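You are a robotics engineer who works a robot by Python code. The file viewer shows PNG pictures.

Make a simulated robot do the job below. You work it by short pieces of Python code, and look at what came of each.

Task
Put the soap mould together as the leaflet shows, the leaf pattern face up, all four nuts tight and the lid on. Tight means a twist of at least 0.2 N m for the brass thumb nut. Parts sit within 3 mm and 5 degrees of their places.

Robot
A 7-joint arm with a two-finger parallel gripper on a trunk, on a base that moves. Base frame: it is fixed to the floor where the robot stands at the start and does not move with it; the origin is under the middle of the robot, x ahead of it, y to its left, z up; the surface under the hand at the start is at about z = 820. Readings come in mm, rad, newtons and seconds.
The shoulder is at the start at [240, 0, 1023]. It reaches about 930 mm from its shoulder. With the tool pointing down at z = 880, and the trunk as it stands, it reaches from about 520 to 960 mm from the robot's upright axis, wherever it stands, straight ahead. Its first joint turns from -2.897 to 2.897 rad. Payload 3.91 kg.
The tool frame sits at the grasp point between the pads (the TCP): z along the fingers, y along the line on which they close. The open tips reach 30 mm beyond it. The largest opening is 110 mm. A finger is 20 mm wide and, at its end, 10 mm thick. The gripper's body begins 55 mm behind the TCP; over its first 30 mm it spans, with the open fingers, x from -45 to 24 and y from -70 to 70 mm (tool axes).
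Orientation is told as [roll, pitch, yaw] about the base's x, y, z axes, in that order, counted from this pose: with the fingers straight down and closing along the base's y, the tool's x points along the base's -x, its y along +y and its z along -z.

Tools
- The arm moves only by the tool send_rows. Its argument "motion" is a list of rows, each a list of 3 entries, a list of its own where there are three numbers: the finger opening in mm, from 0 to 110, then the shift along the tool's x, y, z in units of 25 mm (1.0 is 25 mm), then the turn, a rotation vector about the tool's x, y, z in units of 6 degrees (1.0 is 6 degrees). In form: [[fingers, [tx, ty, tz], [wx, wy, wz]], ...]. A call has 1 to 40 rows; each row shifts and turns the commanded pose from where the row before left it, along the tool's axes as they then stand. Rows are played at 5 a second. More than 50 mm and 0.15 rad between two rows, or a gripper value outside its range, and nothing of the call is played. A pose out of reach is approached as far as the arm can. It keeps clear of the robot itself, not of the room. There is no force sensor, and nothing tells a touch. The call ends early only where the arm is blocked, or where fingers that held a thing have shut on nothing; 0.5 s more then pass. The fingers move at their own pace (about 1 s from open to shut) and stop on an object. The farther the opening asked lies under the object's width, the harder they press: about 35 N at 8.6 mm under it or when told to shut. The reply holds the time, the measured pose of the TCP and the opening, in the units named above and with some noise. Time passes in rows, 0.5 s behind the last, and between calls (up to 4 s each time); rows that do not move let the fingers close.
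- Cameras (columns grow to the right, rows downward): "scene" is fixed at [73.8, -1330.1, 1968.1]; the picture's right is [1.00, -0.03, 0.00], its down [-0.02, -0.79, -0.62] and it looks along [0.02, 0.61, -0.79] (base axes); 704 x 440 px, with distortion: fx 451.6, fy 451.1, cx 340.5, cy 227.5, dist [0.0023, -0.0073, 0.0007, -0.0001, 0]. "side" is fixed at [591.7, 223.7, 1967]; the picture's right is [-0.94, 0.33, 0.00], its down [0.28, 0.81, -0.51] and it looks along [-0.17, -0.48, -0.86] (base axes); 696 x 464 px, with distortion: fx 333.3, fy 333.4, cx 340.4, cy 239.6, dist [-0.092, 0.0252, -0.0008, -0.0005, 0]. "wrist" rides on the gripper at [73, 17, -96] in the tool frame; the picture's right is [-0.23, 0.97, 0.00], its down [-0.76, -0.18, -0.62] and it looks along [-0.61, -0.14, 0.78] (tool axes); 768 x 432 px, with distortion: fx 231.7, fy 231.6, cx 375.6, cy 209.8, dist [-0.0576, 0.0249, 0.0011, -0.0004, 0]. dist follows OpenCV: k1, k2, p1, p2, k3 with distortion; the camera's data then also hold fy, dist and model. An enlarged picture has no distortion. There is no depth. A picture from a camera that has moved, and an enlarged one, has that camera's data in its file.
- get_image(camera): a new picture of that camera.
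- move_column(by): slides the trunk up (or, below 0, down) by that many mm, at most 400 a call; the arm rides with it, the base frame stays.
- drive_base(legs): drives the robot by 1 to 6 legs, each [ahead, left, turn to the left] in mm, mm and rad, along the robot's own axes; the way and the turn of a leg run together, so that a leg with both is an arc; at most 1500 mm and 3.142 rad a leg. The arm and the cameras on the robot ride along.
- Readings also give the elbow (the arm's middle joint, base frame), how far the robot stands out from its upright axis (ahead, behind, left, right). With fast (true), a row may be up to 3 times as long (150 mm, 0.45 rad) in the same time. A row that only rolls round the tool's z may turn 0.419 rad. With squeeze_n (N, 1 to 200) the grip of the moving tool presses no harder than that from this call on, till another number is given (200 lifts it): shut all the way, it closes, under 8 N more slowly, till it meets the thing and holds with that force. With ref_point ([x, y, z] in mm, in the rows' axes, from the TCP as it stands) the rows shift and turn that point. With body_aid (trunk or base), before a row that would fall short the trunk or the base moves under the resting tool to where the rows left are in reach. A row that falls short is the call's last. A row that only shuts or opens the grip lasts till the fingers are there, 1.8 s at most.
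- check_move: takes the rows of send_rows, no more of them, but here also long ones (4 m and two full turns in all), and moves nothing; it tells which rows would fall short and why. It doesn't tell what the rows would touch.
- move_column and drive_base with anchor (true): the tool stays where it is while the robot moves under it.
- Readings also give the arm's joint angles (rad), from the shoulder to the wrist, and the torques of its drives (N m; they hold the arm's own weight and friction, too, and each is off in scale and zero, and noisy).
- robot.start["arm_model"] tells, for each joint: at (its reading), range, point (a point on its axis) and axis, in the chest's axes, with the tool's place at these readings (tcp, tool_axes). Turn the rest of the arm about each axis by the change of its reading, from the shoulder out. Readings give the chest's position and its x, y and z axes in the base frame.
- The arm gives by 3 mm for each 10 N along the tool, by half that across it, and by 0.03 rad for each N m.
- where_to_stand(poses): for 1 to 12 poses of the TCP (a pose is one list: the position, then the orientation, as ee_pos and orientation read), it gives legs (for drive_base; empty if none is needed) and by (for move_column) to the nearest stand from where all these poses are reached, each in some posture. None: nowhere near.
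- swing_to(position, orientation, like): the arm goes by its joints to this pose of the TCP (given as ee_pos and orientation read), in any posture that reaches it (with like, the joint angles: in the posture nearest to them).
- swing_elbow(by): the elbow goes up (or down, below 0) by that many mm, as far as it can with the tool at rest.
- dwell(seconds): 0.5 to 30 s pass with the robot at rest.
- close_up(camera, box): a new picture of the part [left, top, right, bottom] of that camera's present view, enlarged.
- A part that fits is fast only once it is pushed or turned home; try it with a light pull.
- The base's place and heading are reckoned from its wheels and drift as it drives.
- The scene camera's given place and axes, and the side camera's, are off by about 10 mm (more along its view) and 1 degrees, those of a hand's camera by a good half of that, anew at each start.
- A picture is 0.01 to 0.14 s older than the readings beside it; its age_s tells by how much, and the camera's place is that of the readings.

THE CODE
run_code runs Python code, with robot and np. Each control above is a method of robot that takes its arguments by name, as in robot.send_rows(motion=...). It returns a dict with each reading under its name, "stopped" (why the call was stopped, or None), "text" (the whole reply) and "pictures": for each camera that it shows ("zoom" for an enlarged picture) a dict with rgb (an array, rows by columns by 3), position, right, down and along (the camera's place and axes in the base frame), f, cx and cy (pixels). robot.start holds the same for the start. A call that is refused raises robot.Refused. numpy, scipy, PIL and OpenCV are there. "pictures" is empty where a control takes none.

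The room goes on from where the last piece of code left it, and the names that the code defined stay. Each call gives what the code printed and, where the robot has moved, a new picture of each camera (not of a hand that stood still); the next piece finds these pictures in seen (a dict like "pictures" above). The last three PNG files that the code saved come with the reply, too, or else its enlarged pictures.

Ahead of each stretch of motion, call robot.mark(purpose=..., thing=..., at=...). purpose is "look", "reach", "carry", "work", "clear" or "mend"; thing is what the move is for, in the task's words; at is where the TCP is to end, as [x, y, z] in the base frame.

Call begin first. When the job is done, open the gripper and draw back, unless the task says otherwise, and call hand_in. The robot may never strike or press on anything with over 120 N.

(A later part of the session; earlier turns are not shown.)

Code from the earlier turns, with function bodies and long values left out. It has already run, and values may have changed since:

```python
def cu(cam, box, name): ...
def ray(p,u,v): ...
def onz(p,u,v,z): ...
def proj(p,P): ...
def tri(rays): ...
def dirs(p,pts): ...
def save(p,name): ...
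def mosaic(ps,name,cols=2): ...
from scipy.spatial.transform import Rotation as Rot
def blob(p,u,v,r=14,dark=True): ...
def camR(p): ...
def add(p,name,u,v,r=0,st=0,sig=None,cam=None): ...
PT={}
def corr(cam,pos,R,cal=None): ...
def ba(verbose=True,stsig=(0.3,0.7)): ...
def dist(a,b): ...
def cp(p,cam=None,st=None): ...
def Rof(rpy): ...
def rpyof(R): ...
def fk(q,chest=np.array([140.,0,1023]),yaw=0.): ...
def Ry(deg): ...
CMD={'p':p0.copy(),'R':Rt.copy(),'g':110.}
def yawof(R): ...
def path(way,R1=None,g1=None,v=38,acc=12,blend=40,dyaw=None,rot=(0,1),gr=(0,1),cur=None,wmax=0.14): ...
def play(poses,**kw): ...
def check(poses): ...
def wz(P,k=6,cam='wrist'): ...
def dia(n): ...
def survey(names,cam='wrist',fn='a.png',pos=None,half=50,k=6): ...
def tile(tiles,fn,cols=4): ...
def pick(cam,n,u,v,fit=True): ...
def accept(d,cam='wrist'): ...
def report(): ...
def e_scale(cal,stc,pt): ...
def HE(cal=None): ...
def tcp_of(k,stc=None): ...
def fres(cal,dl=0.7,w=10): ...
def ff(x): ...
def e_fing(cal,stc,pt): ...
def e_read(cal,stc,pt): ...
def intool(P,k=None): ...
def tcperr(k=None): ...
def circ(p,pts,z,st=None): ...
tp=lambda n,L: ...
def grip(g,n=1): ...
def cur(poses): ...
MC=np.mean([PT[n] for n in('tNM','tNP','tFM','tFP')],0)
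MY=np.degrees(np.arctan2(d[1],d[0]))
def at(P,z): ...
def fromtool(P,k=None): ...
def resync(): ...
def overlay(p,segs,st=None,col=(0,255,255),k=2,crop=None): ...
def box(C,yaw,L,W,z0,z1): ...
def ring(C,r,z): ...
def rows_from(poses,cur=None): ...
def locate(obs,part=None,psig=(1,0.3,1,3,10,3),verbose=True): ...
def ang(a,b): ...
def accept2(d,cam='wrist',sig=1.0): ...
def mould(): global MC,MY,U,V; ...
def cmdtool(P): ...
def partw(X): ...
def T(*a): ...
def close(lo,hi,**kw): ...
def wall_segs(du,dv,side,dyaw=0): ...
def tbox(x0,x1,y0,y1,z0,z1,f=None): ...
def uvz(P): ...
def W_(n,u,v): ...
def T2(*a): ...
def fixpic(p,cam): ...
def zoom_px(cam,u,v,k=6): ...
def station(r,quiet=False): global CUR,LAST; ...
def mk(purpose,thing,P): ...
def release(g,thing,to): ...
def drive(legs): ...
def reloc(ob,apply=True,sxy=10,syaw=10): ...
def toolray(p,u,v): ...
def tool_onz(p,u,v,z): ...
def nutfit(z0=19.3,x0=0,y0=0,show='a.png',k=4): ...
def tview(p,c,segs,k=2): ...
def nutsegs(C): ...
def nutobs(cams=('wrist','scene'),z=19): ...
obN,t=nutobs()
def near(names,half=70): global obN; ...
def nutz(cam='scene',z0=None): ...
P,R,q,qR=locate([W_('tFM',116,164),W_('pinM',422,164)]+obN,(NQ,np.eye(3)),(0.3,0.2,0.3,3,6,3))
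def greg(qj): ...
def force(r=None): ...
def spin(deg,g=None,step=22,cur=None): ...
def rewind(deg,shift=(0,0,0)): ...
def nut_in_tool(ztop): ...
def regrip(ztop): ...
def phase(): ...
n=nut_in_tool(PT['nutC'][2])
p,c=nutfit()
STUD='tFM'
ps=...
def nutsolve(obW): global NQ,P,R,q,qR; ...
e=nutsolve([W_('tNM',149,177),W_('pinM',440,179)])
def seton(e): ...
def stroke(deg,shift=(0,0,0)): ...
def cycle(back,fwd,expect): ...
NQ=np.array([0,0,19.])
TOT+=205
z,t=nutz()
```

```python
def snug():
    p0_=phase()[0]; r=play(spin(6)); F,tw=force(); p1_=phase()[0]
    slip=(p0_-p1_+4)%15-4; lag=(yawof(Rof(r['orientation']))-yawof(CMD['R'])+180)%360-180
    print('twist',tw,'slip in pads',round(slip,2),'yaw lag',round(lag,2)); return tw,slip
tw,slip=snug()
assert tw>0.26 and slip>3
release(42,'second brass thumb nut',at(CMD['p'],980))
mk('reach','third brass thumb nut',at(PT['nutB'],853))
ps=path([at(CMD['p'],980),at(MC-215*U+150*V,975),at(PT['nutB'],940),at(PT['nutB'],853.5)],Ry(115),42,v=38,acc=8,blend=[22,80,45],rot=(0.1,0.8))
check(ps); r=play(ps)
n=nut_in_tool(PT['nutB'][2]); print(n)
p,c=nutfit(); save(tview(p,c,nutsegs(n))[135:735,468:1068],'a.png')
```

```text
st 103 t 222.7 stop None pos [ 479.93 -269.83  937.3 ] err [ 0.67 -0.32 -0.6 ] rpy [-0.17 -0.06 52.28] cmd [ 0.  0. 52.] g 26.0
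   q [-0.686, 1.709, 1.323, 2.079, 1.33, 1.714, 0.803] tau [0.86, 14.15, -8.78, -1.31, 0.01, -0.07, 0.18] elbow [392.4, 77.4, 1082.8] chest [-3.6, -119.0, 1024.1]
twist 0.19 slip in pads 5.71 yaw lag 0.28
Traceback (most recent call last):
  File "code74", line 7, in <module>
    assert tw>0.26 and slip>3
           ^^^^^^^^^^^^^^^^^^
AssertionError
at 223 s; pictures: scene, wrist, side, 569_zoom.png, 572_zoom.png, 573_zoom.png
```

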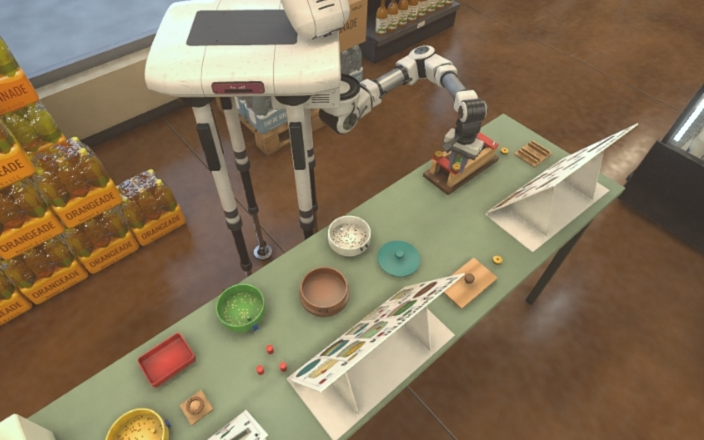

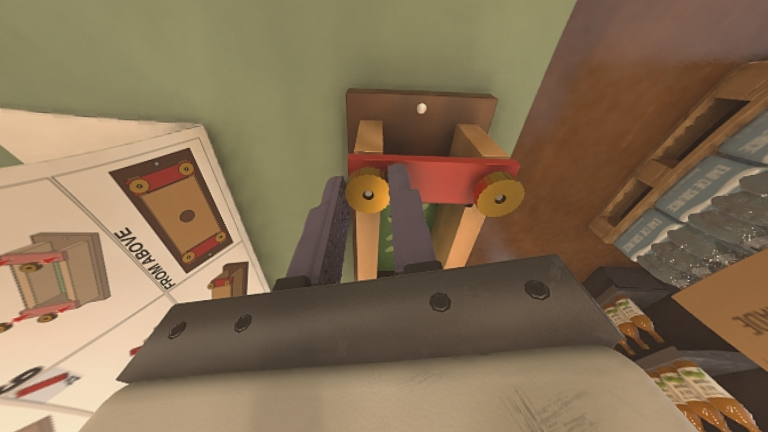

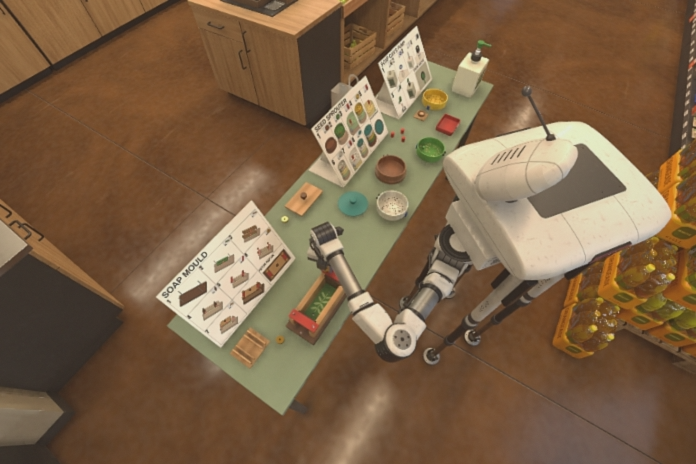

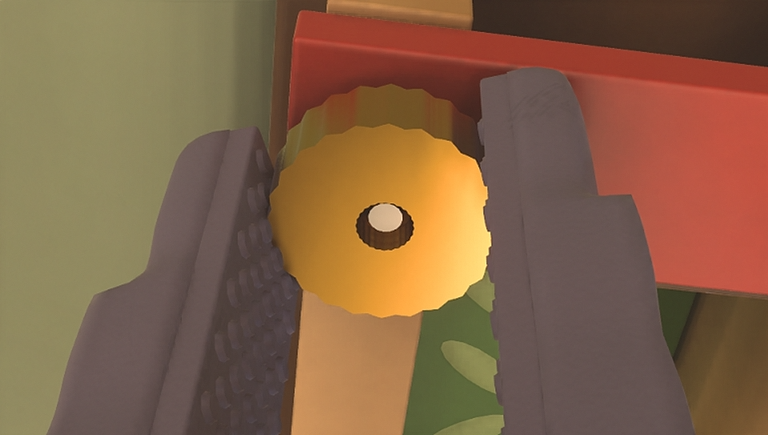

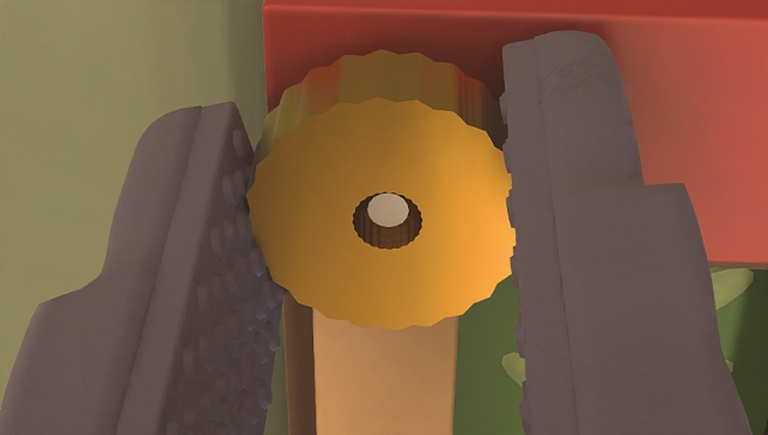

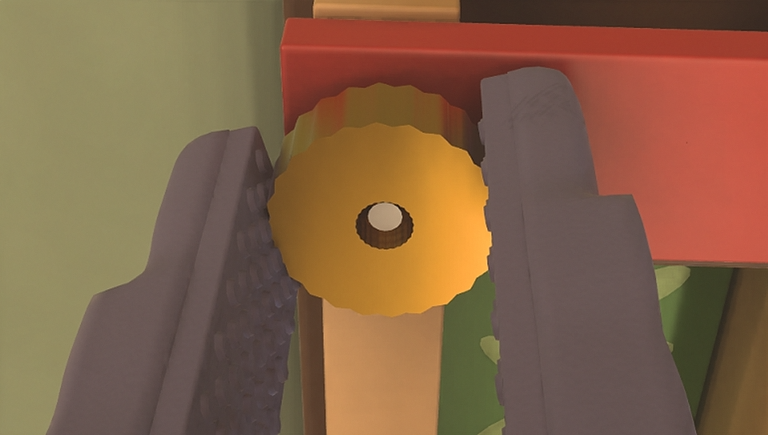

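```python
tw,slip=snug(); save(np.zeros((8,8,3),np.uint8),'a.png')
```

```text
st 104 t 223.4 stop None pos [ 479.73 -269.93  937.3 ] err [ 0.47 -0.42 -0.6 ] rpy [-0.17  0.06 46.26] cmd [ 0.  0. 46.] g 25.5
   q [-0.684, 1.7, 1.318, 2.079, 1.335, 1.723, 0.906] tau [0.14, 13.73, -8.68, -1.92, 0.03, -0.07, 0.07] elbow [393.2, 75.1, 1081.6] chest [-3.6, -119.0, 1024.1]
twist 0.08 slip in pads 6.47 yaw lag 0.26
at 223 s; pictures: scene, wrist, side, a.png
```

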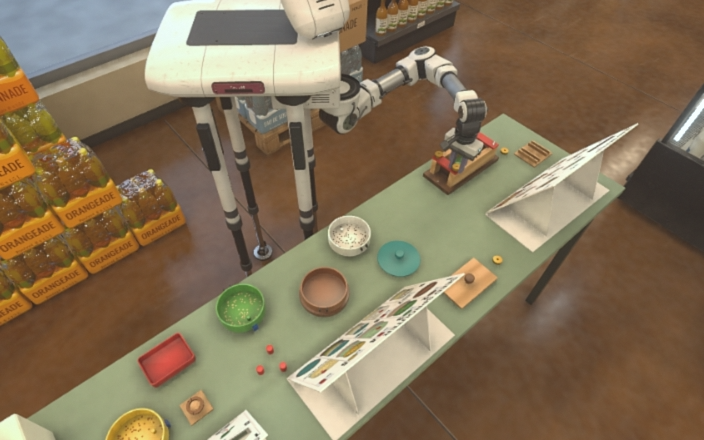

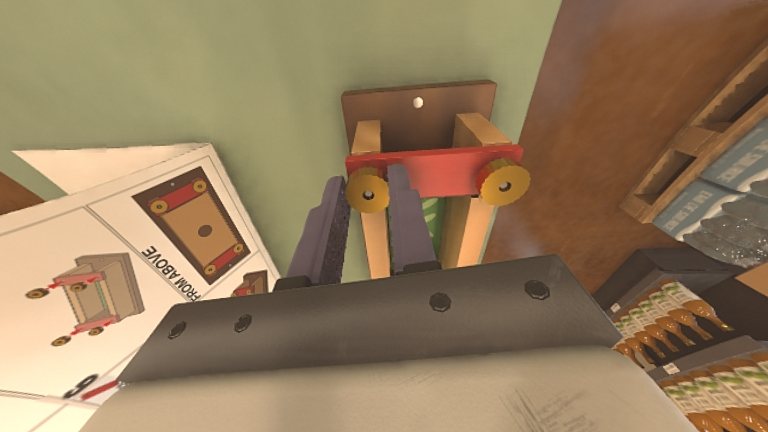

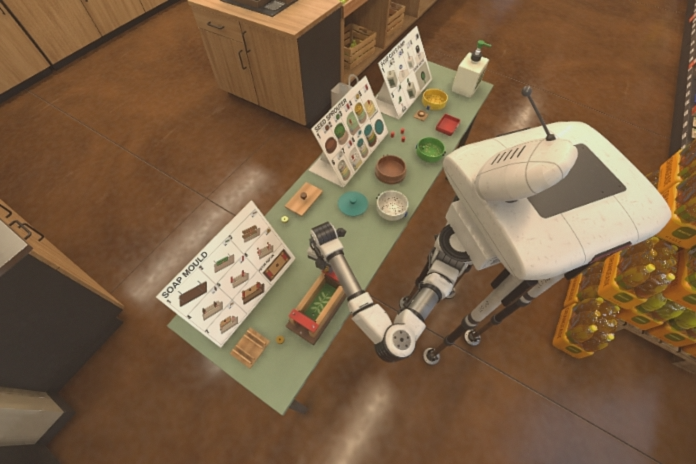

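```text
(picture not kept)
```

```python
release(42,'second brass thumb nut',at(CMD['p'],980))
mk('reach','third brass thumb nut',at(PT['nutB'],853))
ps=path([at(CMD['p'],980),at(MC-215*U+150*V,975),at(PT['nutB'],940),at(PT['nutB'],853.5)],Ry(115),42,v=38,acc=8,blend=[22,80,45],rot=(0.1,0.8))
check(ps); r=play(ps)
n=nut_in_tool(PT['nutB'][2]); print(n)
p,c=nutfit(); save(tview(p,c,nutsegs(n))[135:735,468:1068],'a.png')
LK=at(MC-351*U+330.3*V,835); L1=wz(LK+30*U,k=2.2); L1['st']=CUR; save(L1,'b.png')
```

```text
st 105 t 223.9 stop None pos [ 479.73 -269.93  937.3 ] err [ 0.47 -0.42 -0.6 ] rpy [-0.17  0.06 46.26] cmd [ 0.  0. 46.] g 41.5
   q [-0.684, 1.7, 1.318, 2.079, 1.335, 1.723, 0.906] tau [-0.64, 14.15, -9.22, -1.47, 0.02, -0.14, -0.05] elbow [393.2, 75.1, 1081.6] chest [-3.6, -119.0, 1024.1]
every row is in reach
st 106 t 228.0 stop None pos [ 565.77 -578.72  853.8 ] err [0.23 0.75 0.3 ] rpy [ -0.06   0.   115.07] cmd [  0.   0. 115.] g 41.5
   q [0.248, 1.735, 1.742, 1.068, 1.346, 1.501, -0.161] tau [-0.27, 21.87, -7.78, -1.71, 0.06, -0.18, -0.02] elbow [428.9, -243.3, 1076.0] chest [-4.7, -119.0, 1023.3]
[-0.41  2.   20.24]
at 228 s; pictures: scene, wrist, side, a.png, b.png
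```

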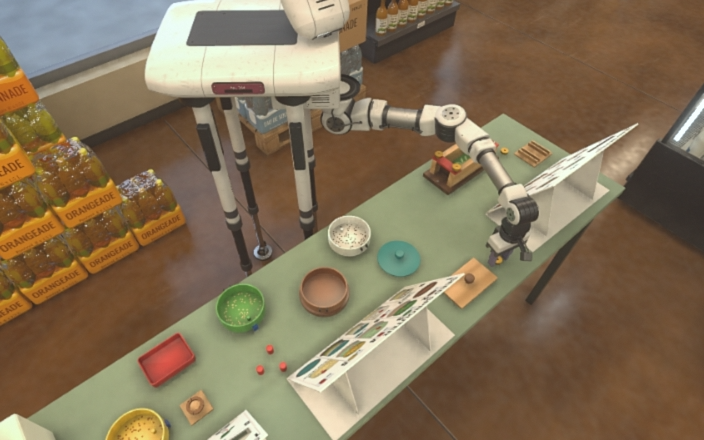

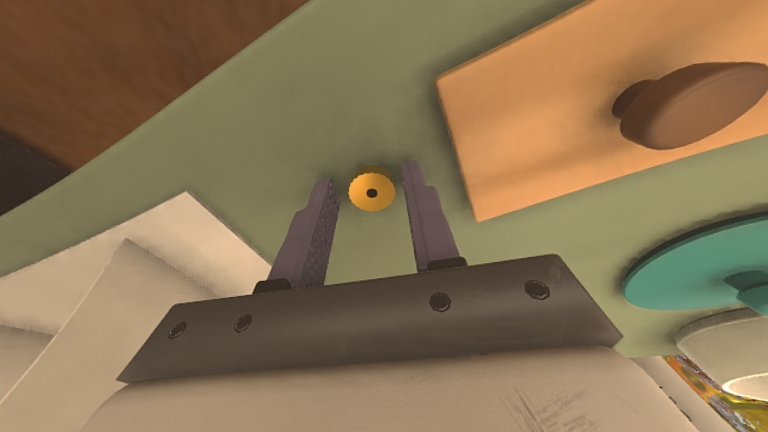

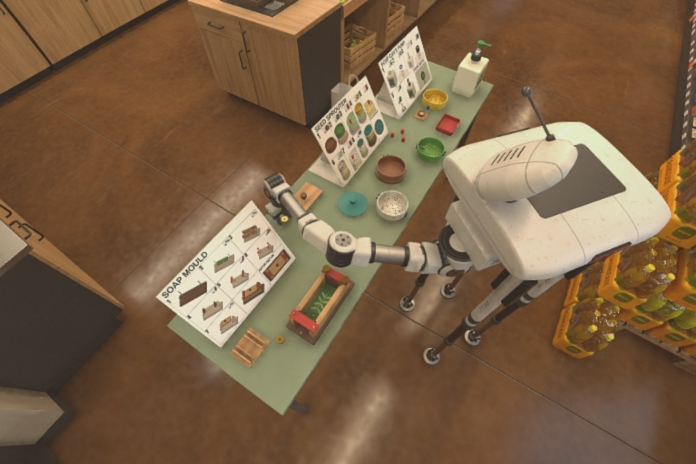

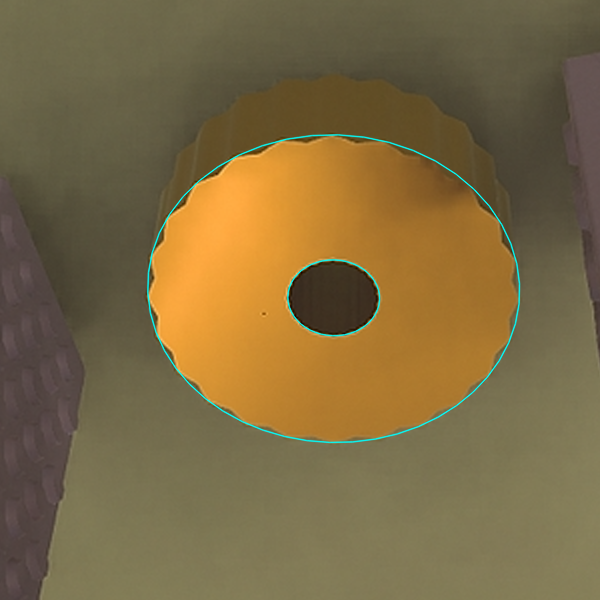

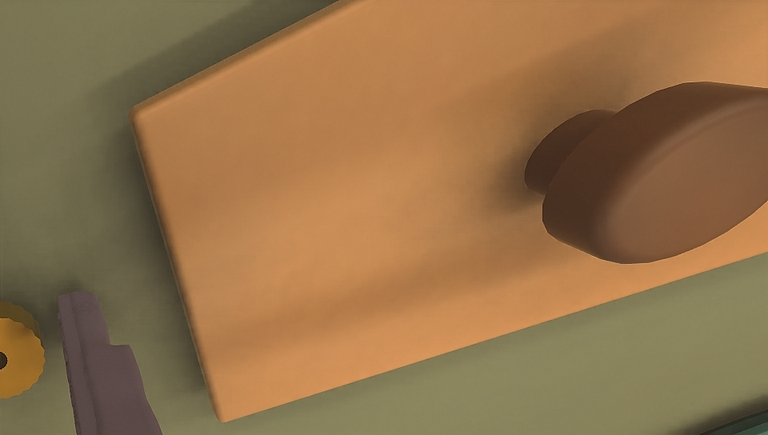

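```python
ob,t=nutobs(('wrist',),20); P,R,_,_=locate([('W',PT['nutB'],ob[0][2])])
def take(name):
    n=nut_in_tool(PT[name][2]); print('nut in tool',n); assert np.hypot(n[0],n[1])<5
    p_=CMD['p']+CMD['R']@np.array([n[0],n[1],np.clip(n[2]-19.2,-1,1.5)])
    r=play([(p_,CMD['R'],36),(p_,CMD['R'],0)])
    if r['gripper_width']>28: r=play(grip(0))
    assert 23<r['gripper_width']<28
take('nutB')
STUD='tFP'; NQ=np.array([0,0,19.])
mk('carry','third brass thumb nut',at(PT[STUD],940))
ps=path([at(CMD['p'],930),at(MC-205*U+120*V,985),at(PT[STUD],985),at(PT[STUD],955.5)],Ry(293),v=40,acc=9,blend=[45,70,20],dyaw=178,rot=(0.28,0.97),wmax=0.147)
mn=1e9
for P_,R_,g_ in ps:
    for X in([100,25,-85],[-45,0,-60],[24,70,-60],[24,-70,-60],[-24,70,-60],[-24,-70,-60],[0,0,33]):
        u_,v_,z_=uvz(P_+R_@np.array(X,float)); vl=191+(z_-824)*(342-191)/(1088-824)
        mn=min(mn,np.hypot(max(0,-102-u_),max(0,(vl-v_)*0.87)))
print(len(ps),'leaflet clearance',mn); assert mn>30
check(ps); r=play(ps)
near(['tNP','pinM','pinP','scrP','tFM','nutA'])
```

```text
res [-0.1, -0.0]
tcp [ 567.45 -578.92  853.49] -cmd [ 1.92  0.56 -0.01] rpy [ -0.06   0.   115.07] +- [0.16 0.68 1.   2.   2.   2.  ]
nut in tool [-0.5   1.97 20.38]
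st 107 t 229.0 stop None pos [ 564.57 -580.82  852.3 ] err [ 1.03 -0.97 -0.02] rpy [ -0.06   0.   115.19] cmd [  0.   0. 115.] g 26.1
   q [0.25, 1.733, 1.744, 1.073, 1.347, 1.499, -0.166] tau [-0.03, 22.56, -8.14, -2.64, -0.03, -0.08, -0.01] elbow [431.5, -240.3, 1075.1] chest [-4.7, -119.0, 1023.2]
31 leaflet clearance 44.626394692877604
every row is in reach
st 108 t 235.6 stop None pos [ 630.95 -148.57  956.4 ] err [-1.06  1.08  0.9 ] rpy [  0.17   0.   -67.19] cmd [  0.   0. -67.] g 26.1
   q [-0.785, 1.906, 1.538, 1.604, 1.237, 1.59, -2.798] tau [0.74, 16.98, -8.57, -2.28, 0.0, -0.14, -0.04] elbow [362.7, 95.2, 1140.6] chest [-4.7, -118.9, 1023.3]
at 236 s; pictures: scene, wrist, side, a.png
```

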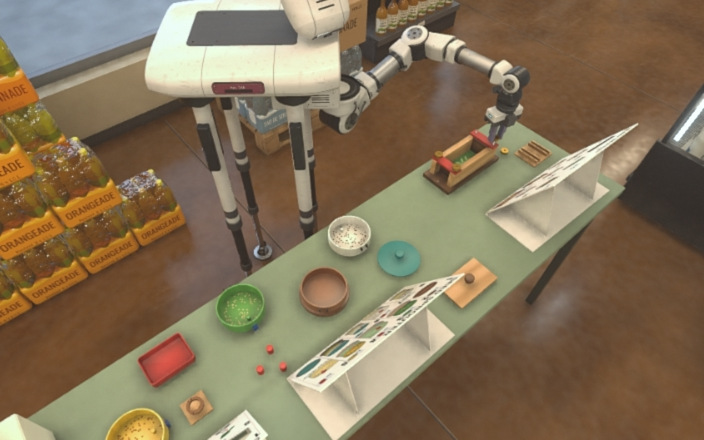

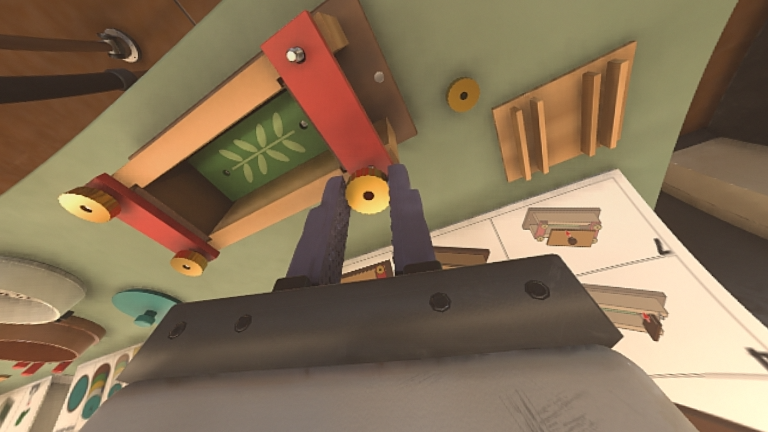

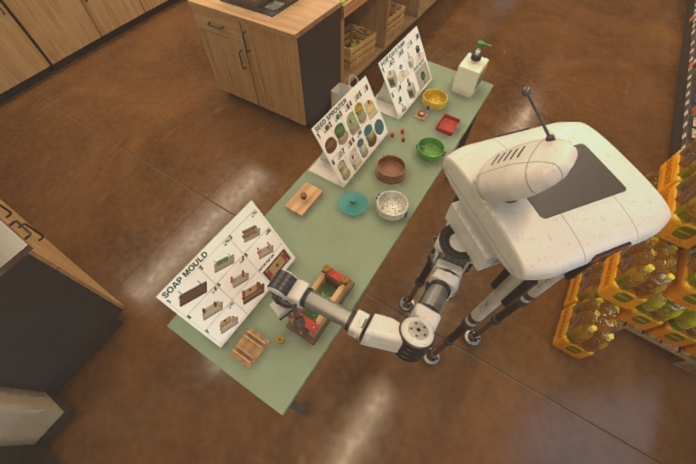

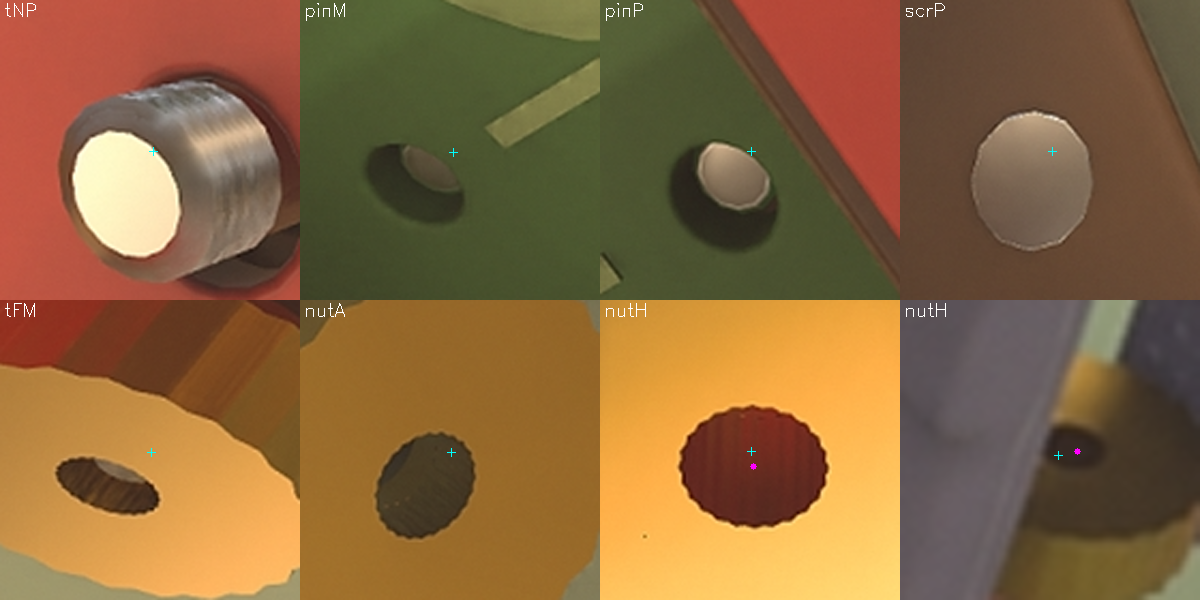

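```python
obN=[obN[0],('P',[0,0,0],pick('scene','nutH',1069,447,False),0.5)]
e=nutsolve([W_('tNP',127,194),W_('pinP',734,176),W_('scrP',1032,180),W_('nutA',425,486),('W',at(PT['tFM'],919.35),pick('wrist','tFM',107,486,False))])
ob,t=nutobs(('side',),NQ[2]); tile(t,'a.png')
```

```text
res [-0.1, 0.1, -0.5, -1.2, -0.1, 0.9, 0.4, -0.4, 0.6, 0.4, -0.0, -0.1, 0.2, -0.0]
tcp [ 631.   -148.36  956.46] -cmd [-1.    1.29  0.96] rpy [  0.2    0.09 -66.94] +- [0.1  0.1  0.15 1.16 0.95 0.68]
part in tool [-0.58 -0.04 18.6 ] [0. 0. 0.] | world [ 631.24 -148.85  937.85] [  0.2    0.09 -66.94]
nut bottom - tip [-0.73  0.84  6.25]
at 236 s; pictures: b.png, a.png
```

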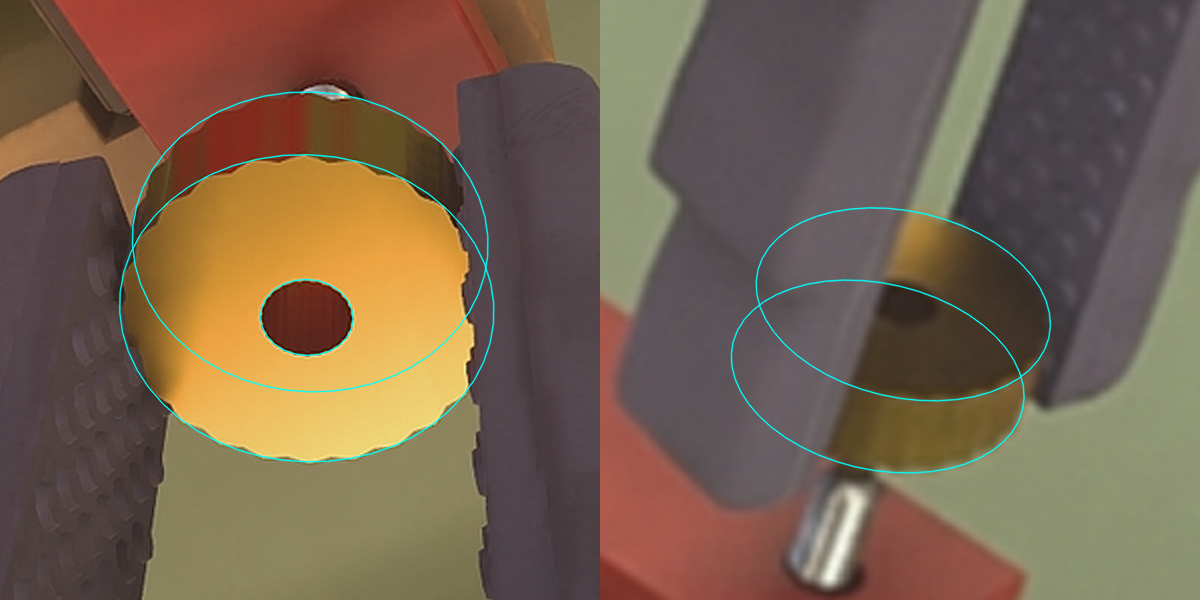

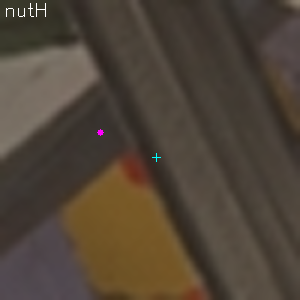

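```python
z,t=seton(e); tile(t,'a.png')
assert abs(z-923.3)<1.2 and force()[0][2]>-12
mk('work','third brass thumb nut',CMD['p'])
tight=stroke(328,at(CMD['R']@NQ,0)); TOT=328
ob,t2=nutobs(('wrist',),NQ[2]); tile(t+t2,'a.png')
```

```text
st 109 t 237.0 stop None pos [ 632.55 -149.06  941.4 ] err [-0.19  1.42  2.05] rpy [  0.11   0.11 -67.07] cmd [  0.   0. -67.] g 26.1
   q [-0.778, 1.89, 1.559, 1.611, 1.253, 1.571, -2.803] tau [0.72, 15.47, -8.49, -1.25, -0.1, -1.07, 0.0] elbow [367.2, 95.6, 1133.6] chest [-5.2, -118.7, 1023.5]
(array([ 2.6, -3.1, -5.3]), np.float64(0.01))
nut top z 923.21 (above seat 3.71) miss 0.80 in tool [-0.32 -0.   18.6 ]
st 110 t 240.8 stop None pos [ 632.55 -149.76  941.  ] err [-0.38  1.27  2.61] rpy [  0.11   0.29 -35.04] cmd [  0.   0. -35.] g 26.1
   q [-0.756, 1.7, 1.382, 1.607, 1.433, 1.759, 2.878] tau [2.57, 17.28, -8.82, -1.43, 0.41, -1.83, 0.02] elbow [377.7, 101.6, 1078.8] chest [-5.1, -119.0, 1023.0]
   force [ 6.4 -4.5 -3.9] twist 0.03
at 241 s; pictures: scene, wrist, side, a.png
```

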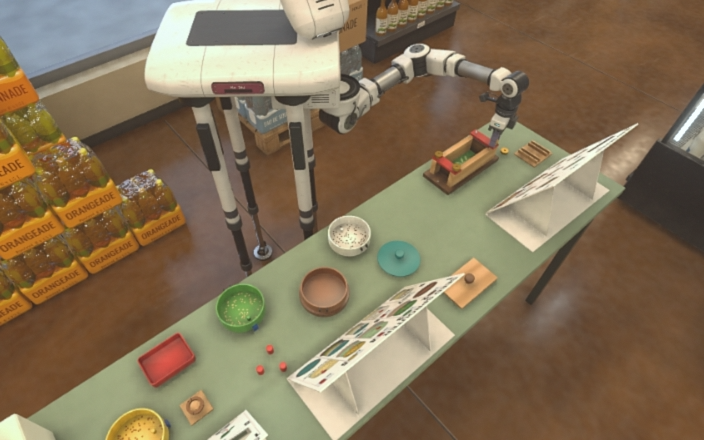

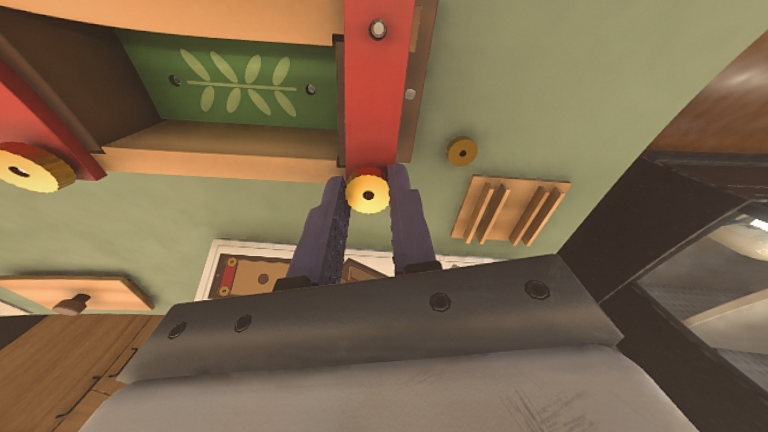

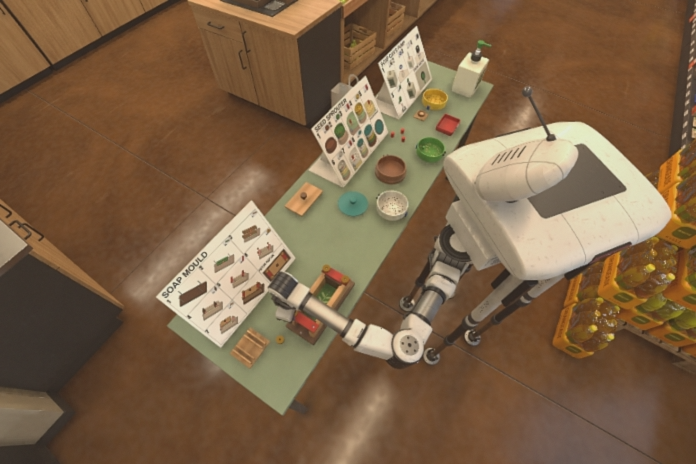

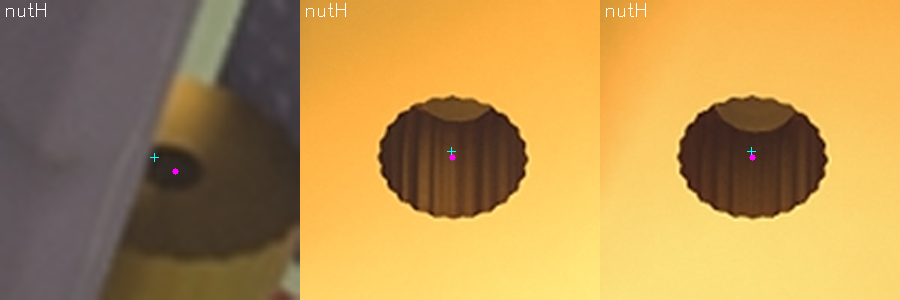

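```python
def cycle(back,fwd,expect):
    F=force()[0]; sh=np.clip(-0.13*F[:2],-1.2,1.2)
    rewind(back,(sh[0],sh[1],expect+18.3-CMD['p'][2]))
    z,t=nutz(); tile(t,'a.png'); assert abs(z-expect)<0.65,('height',z,expect)
    regrip(z); return stroke(fwd),z
NQ=np.array([0,0,19.]); z=923.55
for i in range(3):
    tight,z=cycle(328,328,z-0.95); TOT+=328
    assert not tight
tight,z=cycle(328,200,z-0.95); TOT+=200
z,t=nutz(); print(TOT,phase()); tile(t,'a.png')
```

```text
st 111 t 241.6 stop None pos [ 633.15 -151.76  938.9 ] err [ 0.23 -0.73  0.51] rpy [ -0.06  -0.46 -35.04] cmd [  0.   0. -35.] g 37.8
   q [-0.757, 1.695, 1.382, 1.613, 1.438, 1.747, 2.876] tau [-0.4, 17.79, -9.37, -0.97, -0.07, -0.19, 0.02] elbow [377.7, 100.9, 1072.3] chest [-5.0, -118.3, 1024.0]
st 112 t 245.4 stop None pos [ 632.25 -151.16  941.2 ] err [ 0.16 -0.72  0.3 ] rpy [  0.29   0.17 -66.67] cmd [  0.   0. -67.] g 37.8
   q [-0.777, 1.948, 1.616, 1.616, 1.199, 1.513, -2.794] tau [-0.3, 17.74, -8.76, -2.52, -0.03, -0.09, 0.0] elbow [358.9, 86.8, 1149.0] chest [-5.1, -118.3, 1024.0]
nut top z 922.58 (above seat 3.08) miss 0.05 in tool [ 1.43  0.52 19.  ]
nut in tool [ 1.92  0.66 18.27]
st 113 t 246.0 stop None pos [ 632.35 -149.76  941.  ] err [ 0.36 -0.94  0.1 ] rpy [  0.29   0.17 -66.67] cmd [  0.   0. -67.] g 25.6
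   q [-0.78, 1.948, 1.614, 1.616, 1.199, 1.513, -2.791] tau [-0.26, 17.27, -8.93, -2.64, 0.04, 0.1, -0.07] elbow [358.3, 92.8, 1154.0] chest [-5.1, -118.4, 1024.0]
st 114 t 249.6 stop None pos [ 631.45 -149.76  940.6 ] err [-0.54 -0.94  0.66] rpy [ -0.    -0.63 -35.27] cmd [  0.   0. -35.] g 25.6
   q [-0.763, 1.677, 1.36, 1.62, 1.454, 1.765, 2.878] tau [-2.01, 18.02, -9.09, -0.45, 0.14, 1.29, -0.02] elbow [379.5, 101.8, 1068.7] chest [-4.9, -118.5, 1024.3]
   force [-3.3  4.8  0.5] twist -0.01
st 115 t 250.4 stop None pos [ 630.45 -148.87  940.6 ] err [-1.54 -0.04  0.66] rpy [ -0.    -0.46 -35.22] cmd [  0.   0. -35.] g 37.7
   q [-0.764, 1.679, 1.361, 1.623, 1.452, 1.768, 2.873] tau [0.31, 18.4, -9.26, -0.75, -0.11, -0.03, -0.07] elbow [380.4, 101.3, 1071.7] chest [-5.1, -118.2, 1024.3]
st 116 t 254.0 stop None pos [ 631.55 -148.86  941.4 ] err [-0.87  0.59  1.47] rpy [  0.46   0.   -67.07] cmd [  0.   0. -67.] g 37.7
   q [-0.782, 1.943, 1.611, 1.62, 1.206, 1.511, -2.791] tau [0.27, 17.74, -8.34, -2.37, -0.13, -0.11, -0.05] elbow [357.7, 92.8, 1152.6] chest [-5.0, -118.2, 1024.3]
nut top z 921.69 (above seat 2.19) miss 0.02 in tool [-0.03  0.2  19.  ]
nut in tool [ 0.05  0.22 18.9 ]
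st 117 t 254.7 stop None pos [ 631.75 -148.76  941.4 ] err [-0.67  0.69  1.47] rpy [  0.46   0.06 -67.07] cmd [  0.   0. -67.] g 26.0
   q [-0.782, 1.943, 1.613, 1.62, 1.206, 1.511, -2.791] tau [-0.28, 17.49, -9.01, -2.72, -0.14, 0.06, 0.1] elbow [357.7, 92.8, 1152.6] chest [-5.1, -118.3, 1024.4]
st 118 t 258.3 stop None pos [ 631.85 -149.96  939.2 ] err [-0.57 -0.51  0.22] rpy [ -0.06  -0.23 -35.16] cmd [  0.   0. -35.] g 26.0
   q [-0.759, 1.676, 1.361, 1.616, 1.454, 1.77, 2.876] tau [-0.59, 18.15, -9.82, -1.18, -0.04, 0.05, -0.01] elbow [380.2, 102.1, 1066.5] chest [-5.1, -118.3, 1023.7]
   force [-0.4  0.6  0.7] twist 0.0
st 119 t 259.2 stop None pos [ 631.85 -149.96  939.2 ] err [-0.57 -0.51  0.22] rpy [ -0.06  -0.23 -35.16] cmd [  0.   0. -35.] g 37.6
   q [-0.759, 1.676, 1.361, 1.616, 1.454, 1.77, 2.876] tau [-0.04, 18.29, -9.5, -0.87, -0.01, -0.11, -0.09] elbow [380.2, 102.1, 1066.5] chest [-5.1, -118.3, 1023.7]
st 120 t 263.0 stop None pos [ 633.75 -149.76  938.3 ] err [ 1.28 -0.23 -0.74] rpy [  0.17   0.   -66.79] cmd [  0.   0. -67.] g 37.6
   q [-0.78, 1.943, 1.614, 1.614, 1.203, 1.511, -2.791] tau [-0.6, 16.75, -8.98, -2.09, 0.11, -0.18, -0.09] elbow [360.1, 89.2, 1152.6] chest [-5.0, -119.4, 1021.9]
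nut top z 920.90 (above seat 1.40) miss 0.09 in tool [ 0.21 -0.41 19.  ]
nut in tool [ 0.91 -0.2  17.94]
st 121 t 263.7 stop None pos [ 633.25 -149.36  938.1 ] err [ 1.21 -0.44 -0.94] rpy [  0.17   0.   -67.07] cmd [  0.   0. -67.] g 25.7
   q [-0.782, 1.943, 1.614, 1.618, 1.204, 1.511, -2.787] tau [-0.52, 17.11, -8.25, -2.72, 0.07, 0.43, 0.02] elbow [356.6, 92.1, 1151.7] chest [-5.0, -119.5, 1021.9]
st 122 t 267.4 stop None pos [ 631.25 -148.36  937.7 ] err [-0.79  0.56 -0.39] rpy [ -0.11  -0.29 -35.39] cmd [  0.   0. -35.] g 25.7
   q [-0.763, 1.677, 1.367, 1.618, 1.45, 1.763, 2.882] tau [-1.96, 19.29, -9.79, -1.28, 0.44, 0.64, 0.03] elbow [380.2, 100.0, 1069.4] chest [-4.6, -120.9, 1022.8]
   force [-0.4  3.8  2.2] twist 0.04
st 123 t 268.1 stop None pos [ 632.24 -147.56  939.4 ] err [0.21 1.36 1.31] rpy [ -0.11  -0.29 -35.04] cmd [  0.   0. -35.] g 37.8
   q [-0.764, 1.679, 1.367, 1.618, 1.449, 1.765, 2.878] tau [0.47, 19.22, -9.21, -0.9, -0.09, -0.09, -0.01] elbow [378.1, 101.7, 1070.7] chest [-4.7, -120.6, 1022.8]
st 124 t 271.8 stop None pos [ 631.95 -149.26  938.6 ] err [-0.14  0.15  0.35] rpy [  0.17   0.11 -66.96] cmd [  0.   0. -67.] g 37.8
   q [-0.78, 1.937, 1.611, 1.62, 1.21, 1.515, -2.793] tau [-0.23, 17.08, -9.14, -1.81, 0.02, -0.14, 0.05] elbow [358.3, 91.0, 1150.5] chest [-4.9, -118.5, 1023.2]
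nut top z 917.04 (above seat -2.46) miss 4.71 in tool [ 0.96  0.34 19.  ]
Traceback (most recent call last):
  File "code80", line 11, in <module>
    tight,z=cycle(328,200,z-0.95); TOT+=200
            ~~~~~^^^^^^^^^^^^^^^^
  File "code80", line 5, in cycle
    z,t=nutz(); tile(t,'a.png'); assert abs(z-expect)<0.65,('height',z,expect)
                                        ^^^^^^^^^^^^^^^^^^
AssertionError: ('height', np.float64(917.0411427328969), np.float64(919.9535138526704))
at 272 s; pictures: scene, wrist, side, a.png
```

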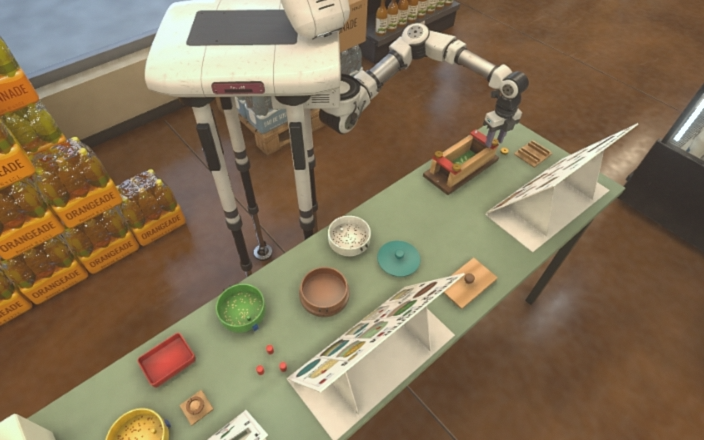

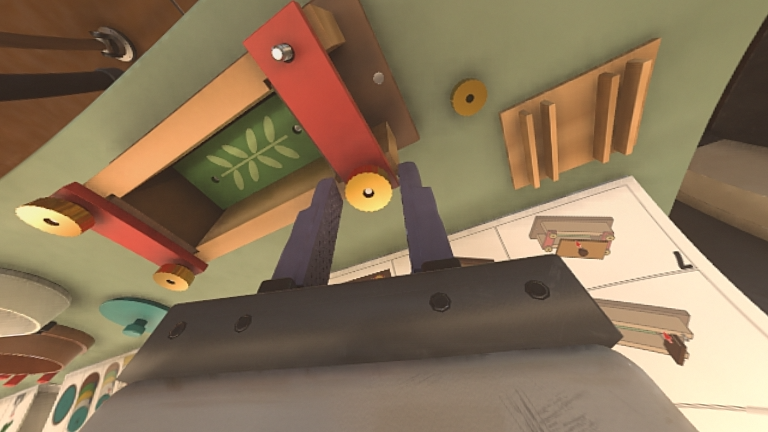

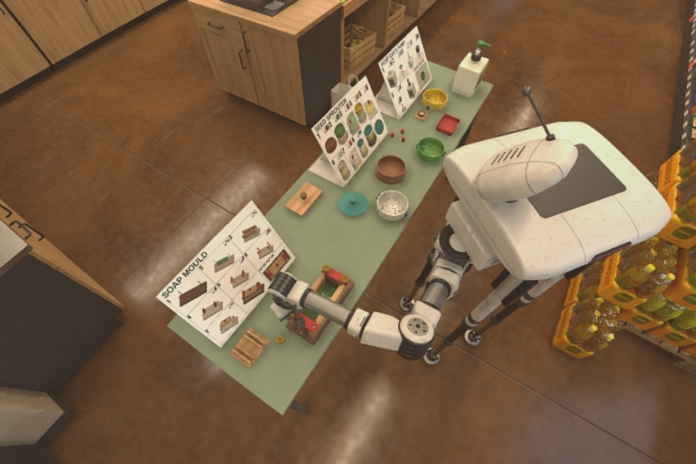

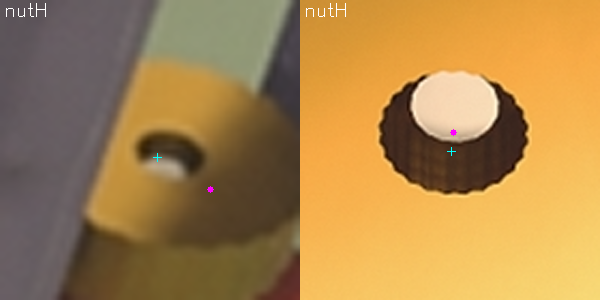

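```python
regrip(919.85); ph0=phase(); g0=LAST['gripper_width']
tight=stroke(198); TOT+=198
print(TOT,ph0,phase(),g0,LAST['gripper_width']); p,c=nutfit(); save(p,'a.png')
```

```text
nut in tool [ 0.89  0.32 19.11]
st 125 t 272.8 stop None pos [ 632.05 -148.26  938.8 ] err [-0.    0.4   0.55] rpy [  0.17   0.11 -66.96] cmd [  0.   0. -67.] g 25.8
   q [-0.782, 1.937, 1.611, 1.62, 1.21, 1.515, -2.791] tau [-0.07, 17.48, -8.43, -2.88, 0.08, -0.14, 0.04] elbow [360.8, 93.8, 1150.6] chest [-4.9, -118.5, 1023.3]
st 126 t 275.5 stop None pos [ 631.65 -148.86  938.2 ] err [-0.4  -0.2   0.52] rpy [-0.23  0.23 95.36] cmd [ 0.  0. 95.] g 25.4
   q [-0.771, 1.714, 1.4, 1.62, 1.419, 1.726, 0.606] tau [-0.4, 16.95, -8.62, -1.02, -0.26, -0.1, 0.13] elbow [377.8, 101.5, 1080.6] chest [-4.5, -117.8, 1022.8]
   force [-0.6 -0.2 -2.5] twist 0.14
1510 (5.68, 24, np.float64(0.104), array([-0.62,  0.02, 19.  ])) (13.39, 24, np.float64(0.106), array([ 1.18, -0.07, 19.  ])) 25.8 25.4
at 275 s; pictures: scene, wrist, side, a.png
```

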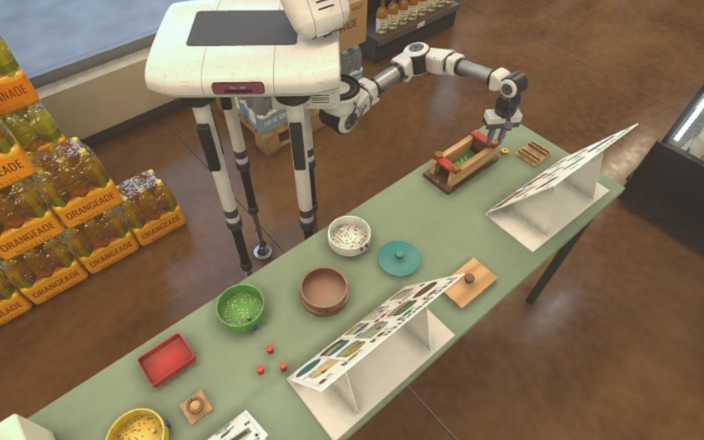

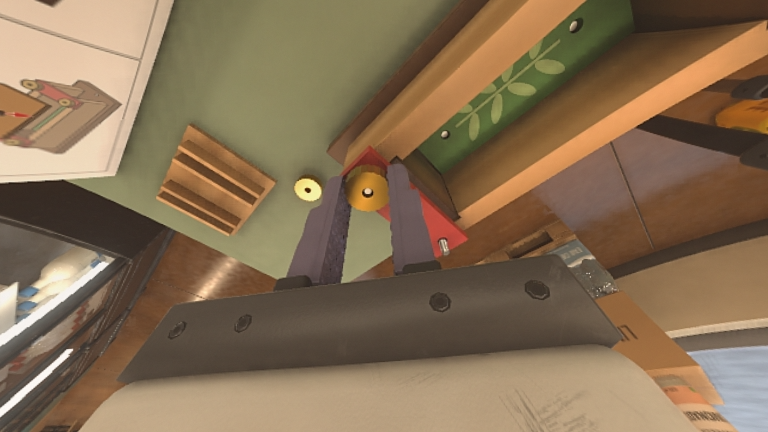

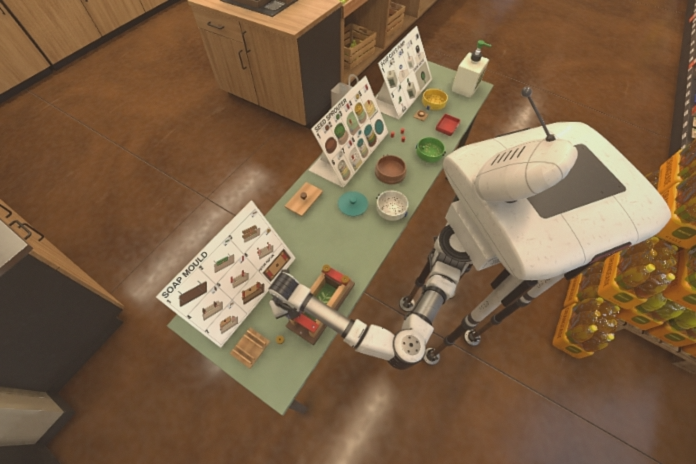

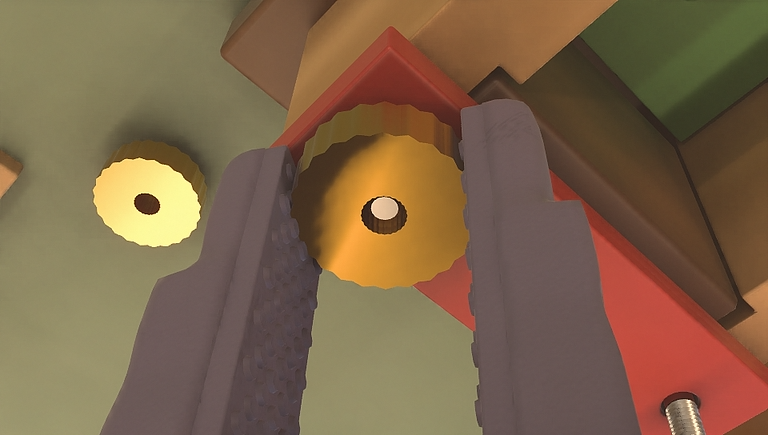

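```python
for i in range(3):
    tw,slip=snug()
    if tw>0.27 and slip>3: break
p,c=nutfit(); save(p,'a.png')
```

```text
st 127 t 276.2 stop None pos [ 631.75 -148.86  938.1 ] err [-0.3  -0.2   0.42] rpy [-0.23  0.   89.86] cmd [ 0.  0. 89.] g 25.4
   q [-0.768, 1.714, 1.4, 1.62, 1.422, 1.731, 0.7] tau [1.63, 18.56, -9.58, 0.38, -0.65, -0.08, 0.37] elbow [372.1, 101.2, 1079.7] chest [-4.4, -117.7, 1022.7]
twist 0.38 slip in pads 5.39 yaw lag 0.86
at 276 s; pictures: scene, wrist, side, a.png
```

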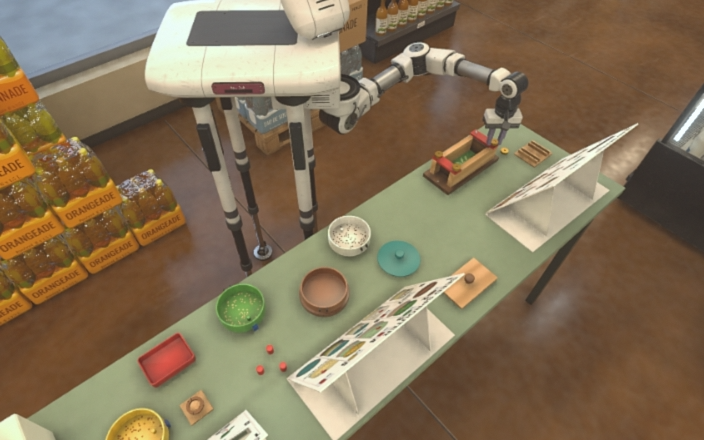

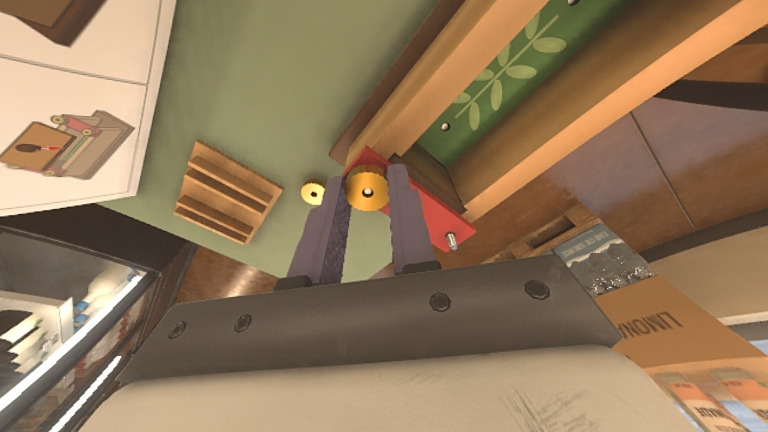

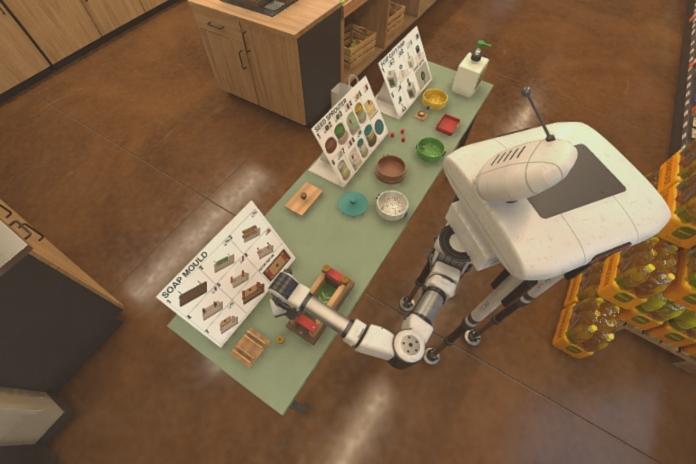

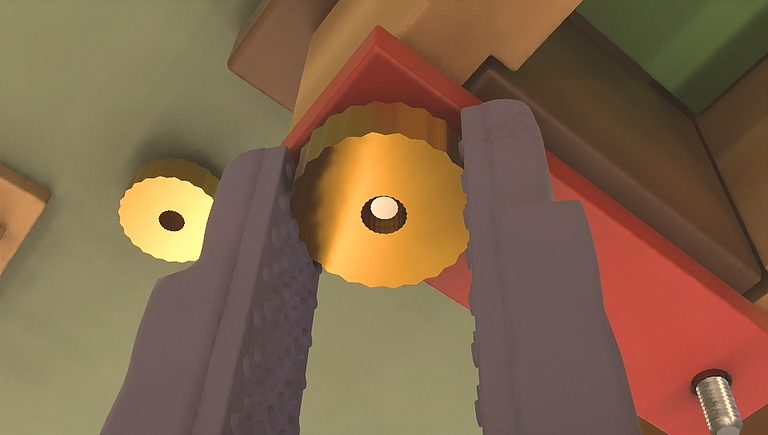

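```python
release(42,'third brass thumb nut',at(CMD['p'],975))
mk('reach','fourth brass thumb nut',at(PT['nutA'],853))
ps=path([at(CMD['p'],982),at(PT['nutA'],982),at(PT['nutA'],853)],Ry(MY+180),42,v=25,acc=7,blend=[22,35],dyaw=129,rot=(0.02,0.76),wmax=0.147)
check(ps); r=play(ps)
n=nut_in_tool(PT['nutA'][2]); print(n)
p,c=nutfit(); save(tview(p,c,nutsegs(n))[135:735,468:1068],'a.png')
```

```text
st 128 t 277.1 stop None pos [ 630.95 -149.87  937.  ] err [-1.1  -1.2  -0.68] rpy [-0.29 -0.11 89.17] cmd [ 0.  0. 89.] g 42.3
   q [-0.768, 1.714, 1.4, 1.623, 1.422, 1.731, 0.707] tau [-0.17, 17.74, -9.93, -1.14, -0.05, -0.1, 0.01] elbow [371.8, 101.6, 1079.3] chest [-4.4, -117.9, 1022.7]
every row is in reach
st 129 t 281.8 stop None pos [ 704.04 -102.79  855.2 ] err [-0.44  0.45  2.2 ] rpy [   0.06    0.23 -141.84] cmd [   0.      0.   -141.73] g 42.3
   q [-0.693, 1.761, 1.716, 1.344, 1.358, 1.475, -1.292] tau [-0.34, 20.58, -9.14, -1.3, 0.08, -0.2, -0.06] elbow [390.3, 76.5, 1084.7] chest [-4.2, -119.1, 1023.6]
[-0.   -0.05 21.07]
at 282 s; pictures: scene, wrist, side, a.png
```

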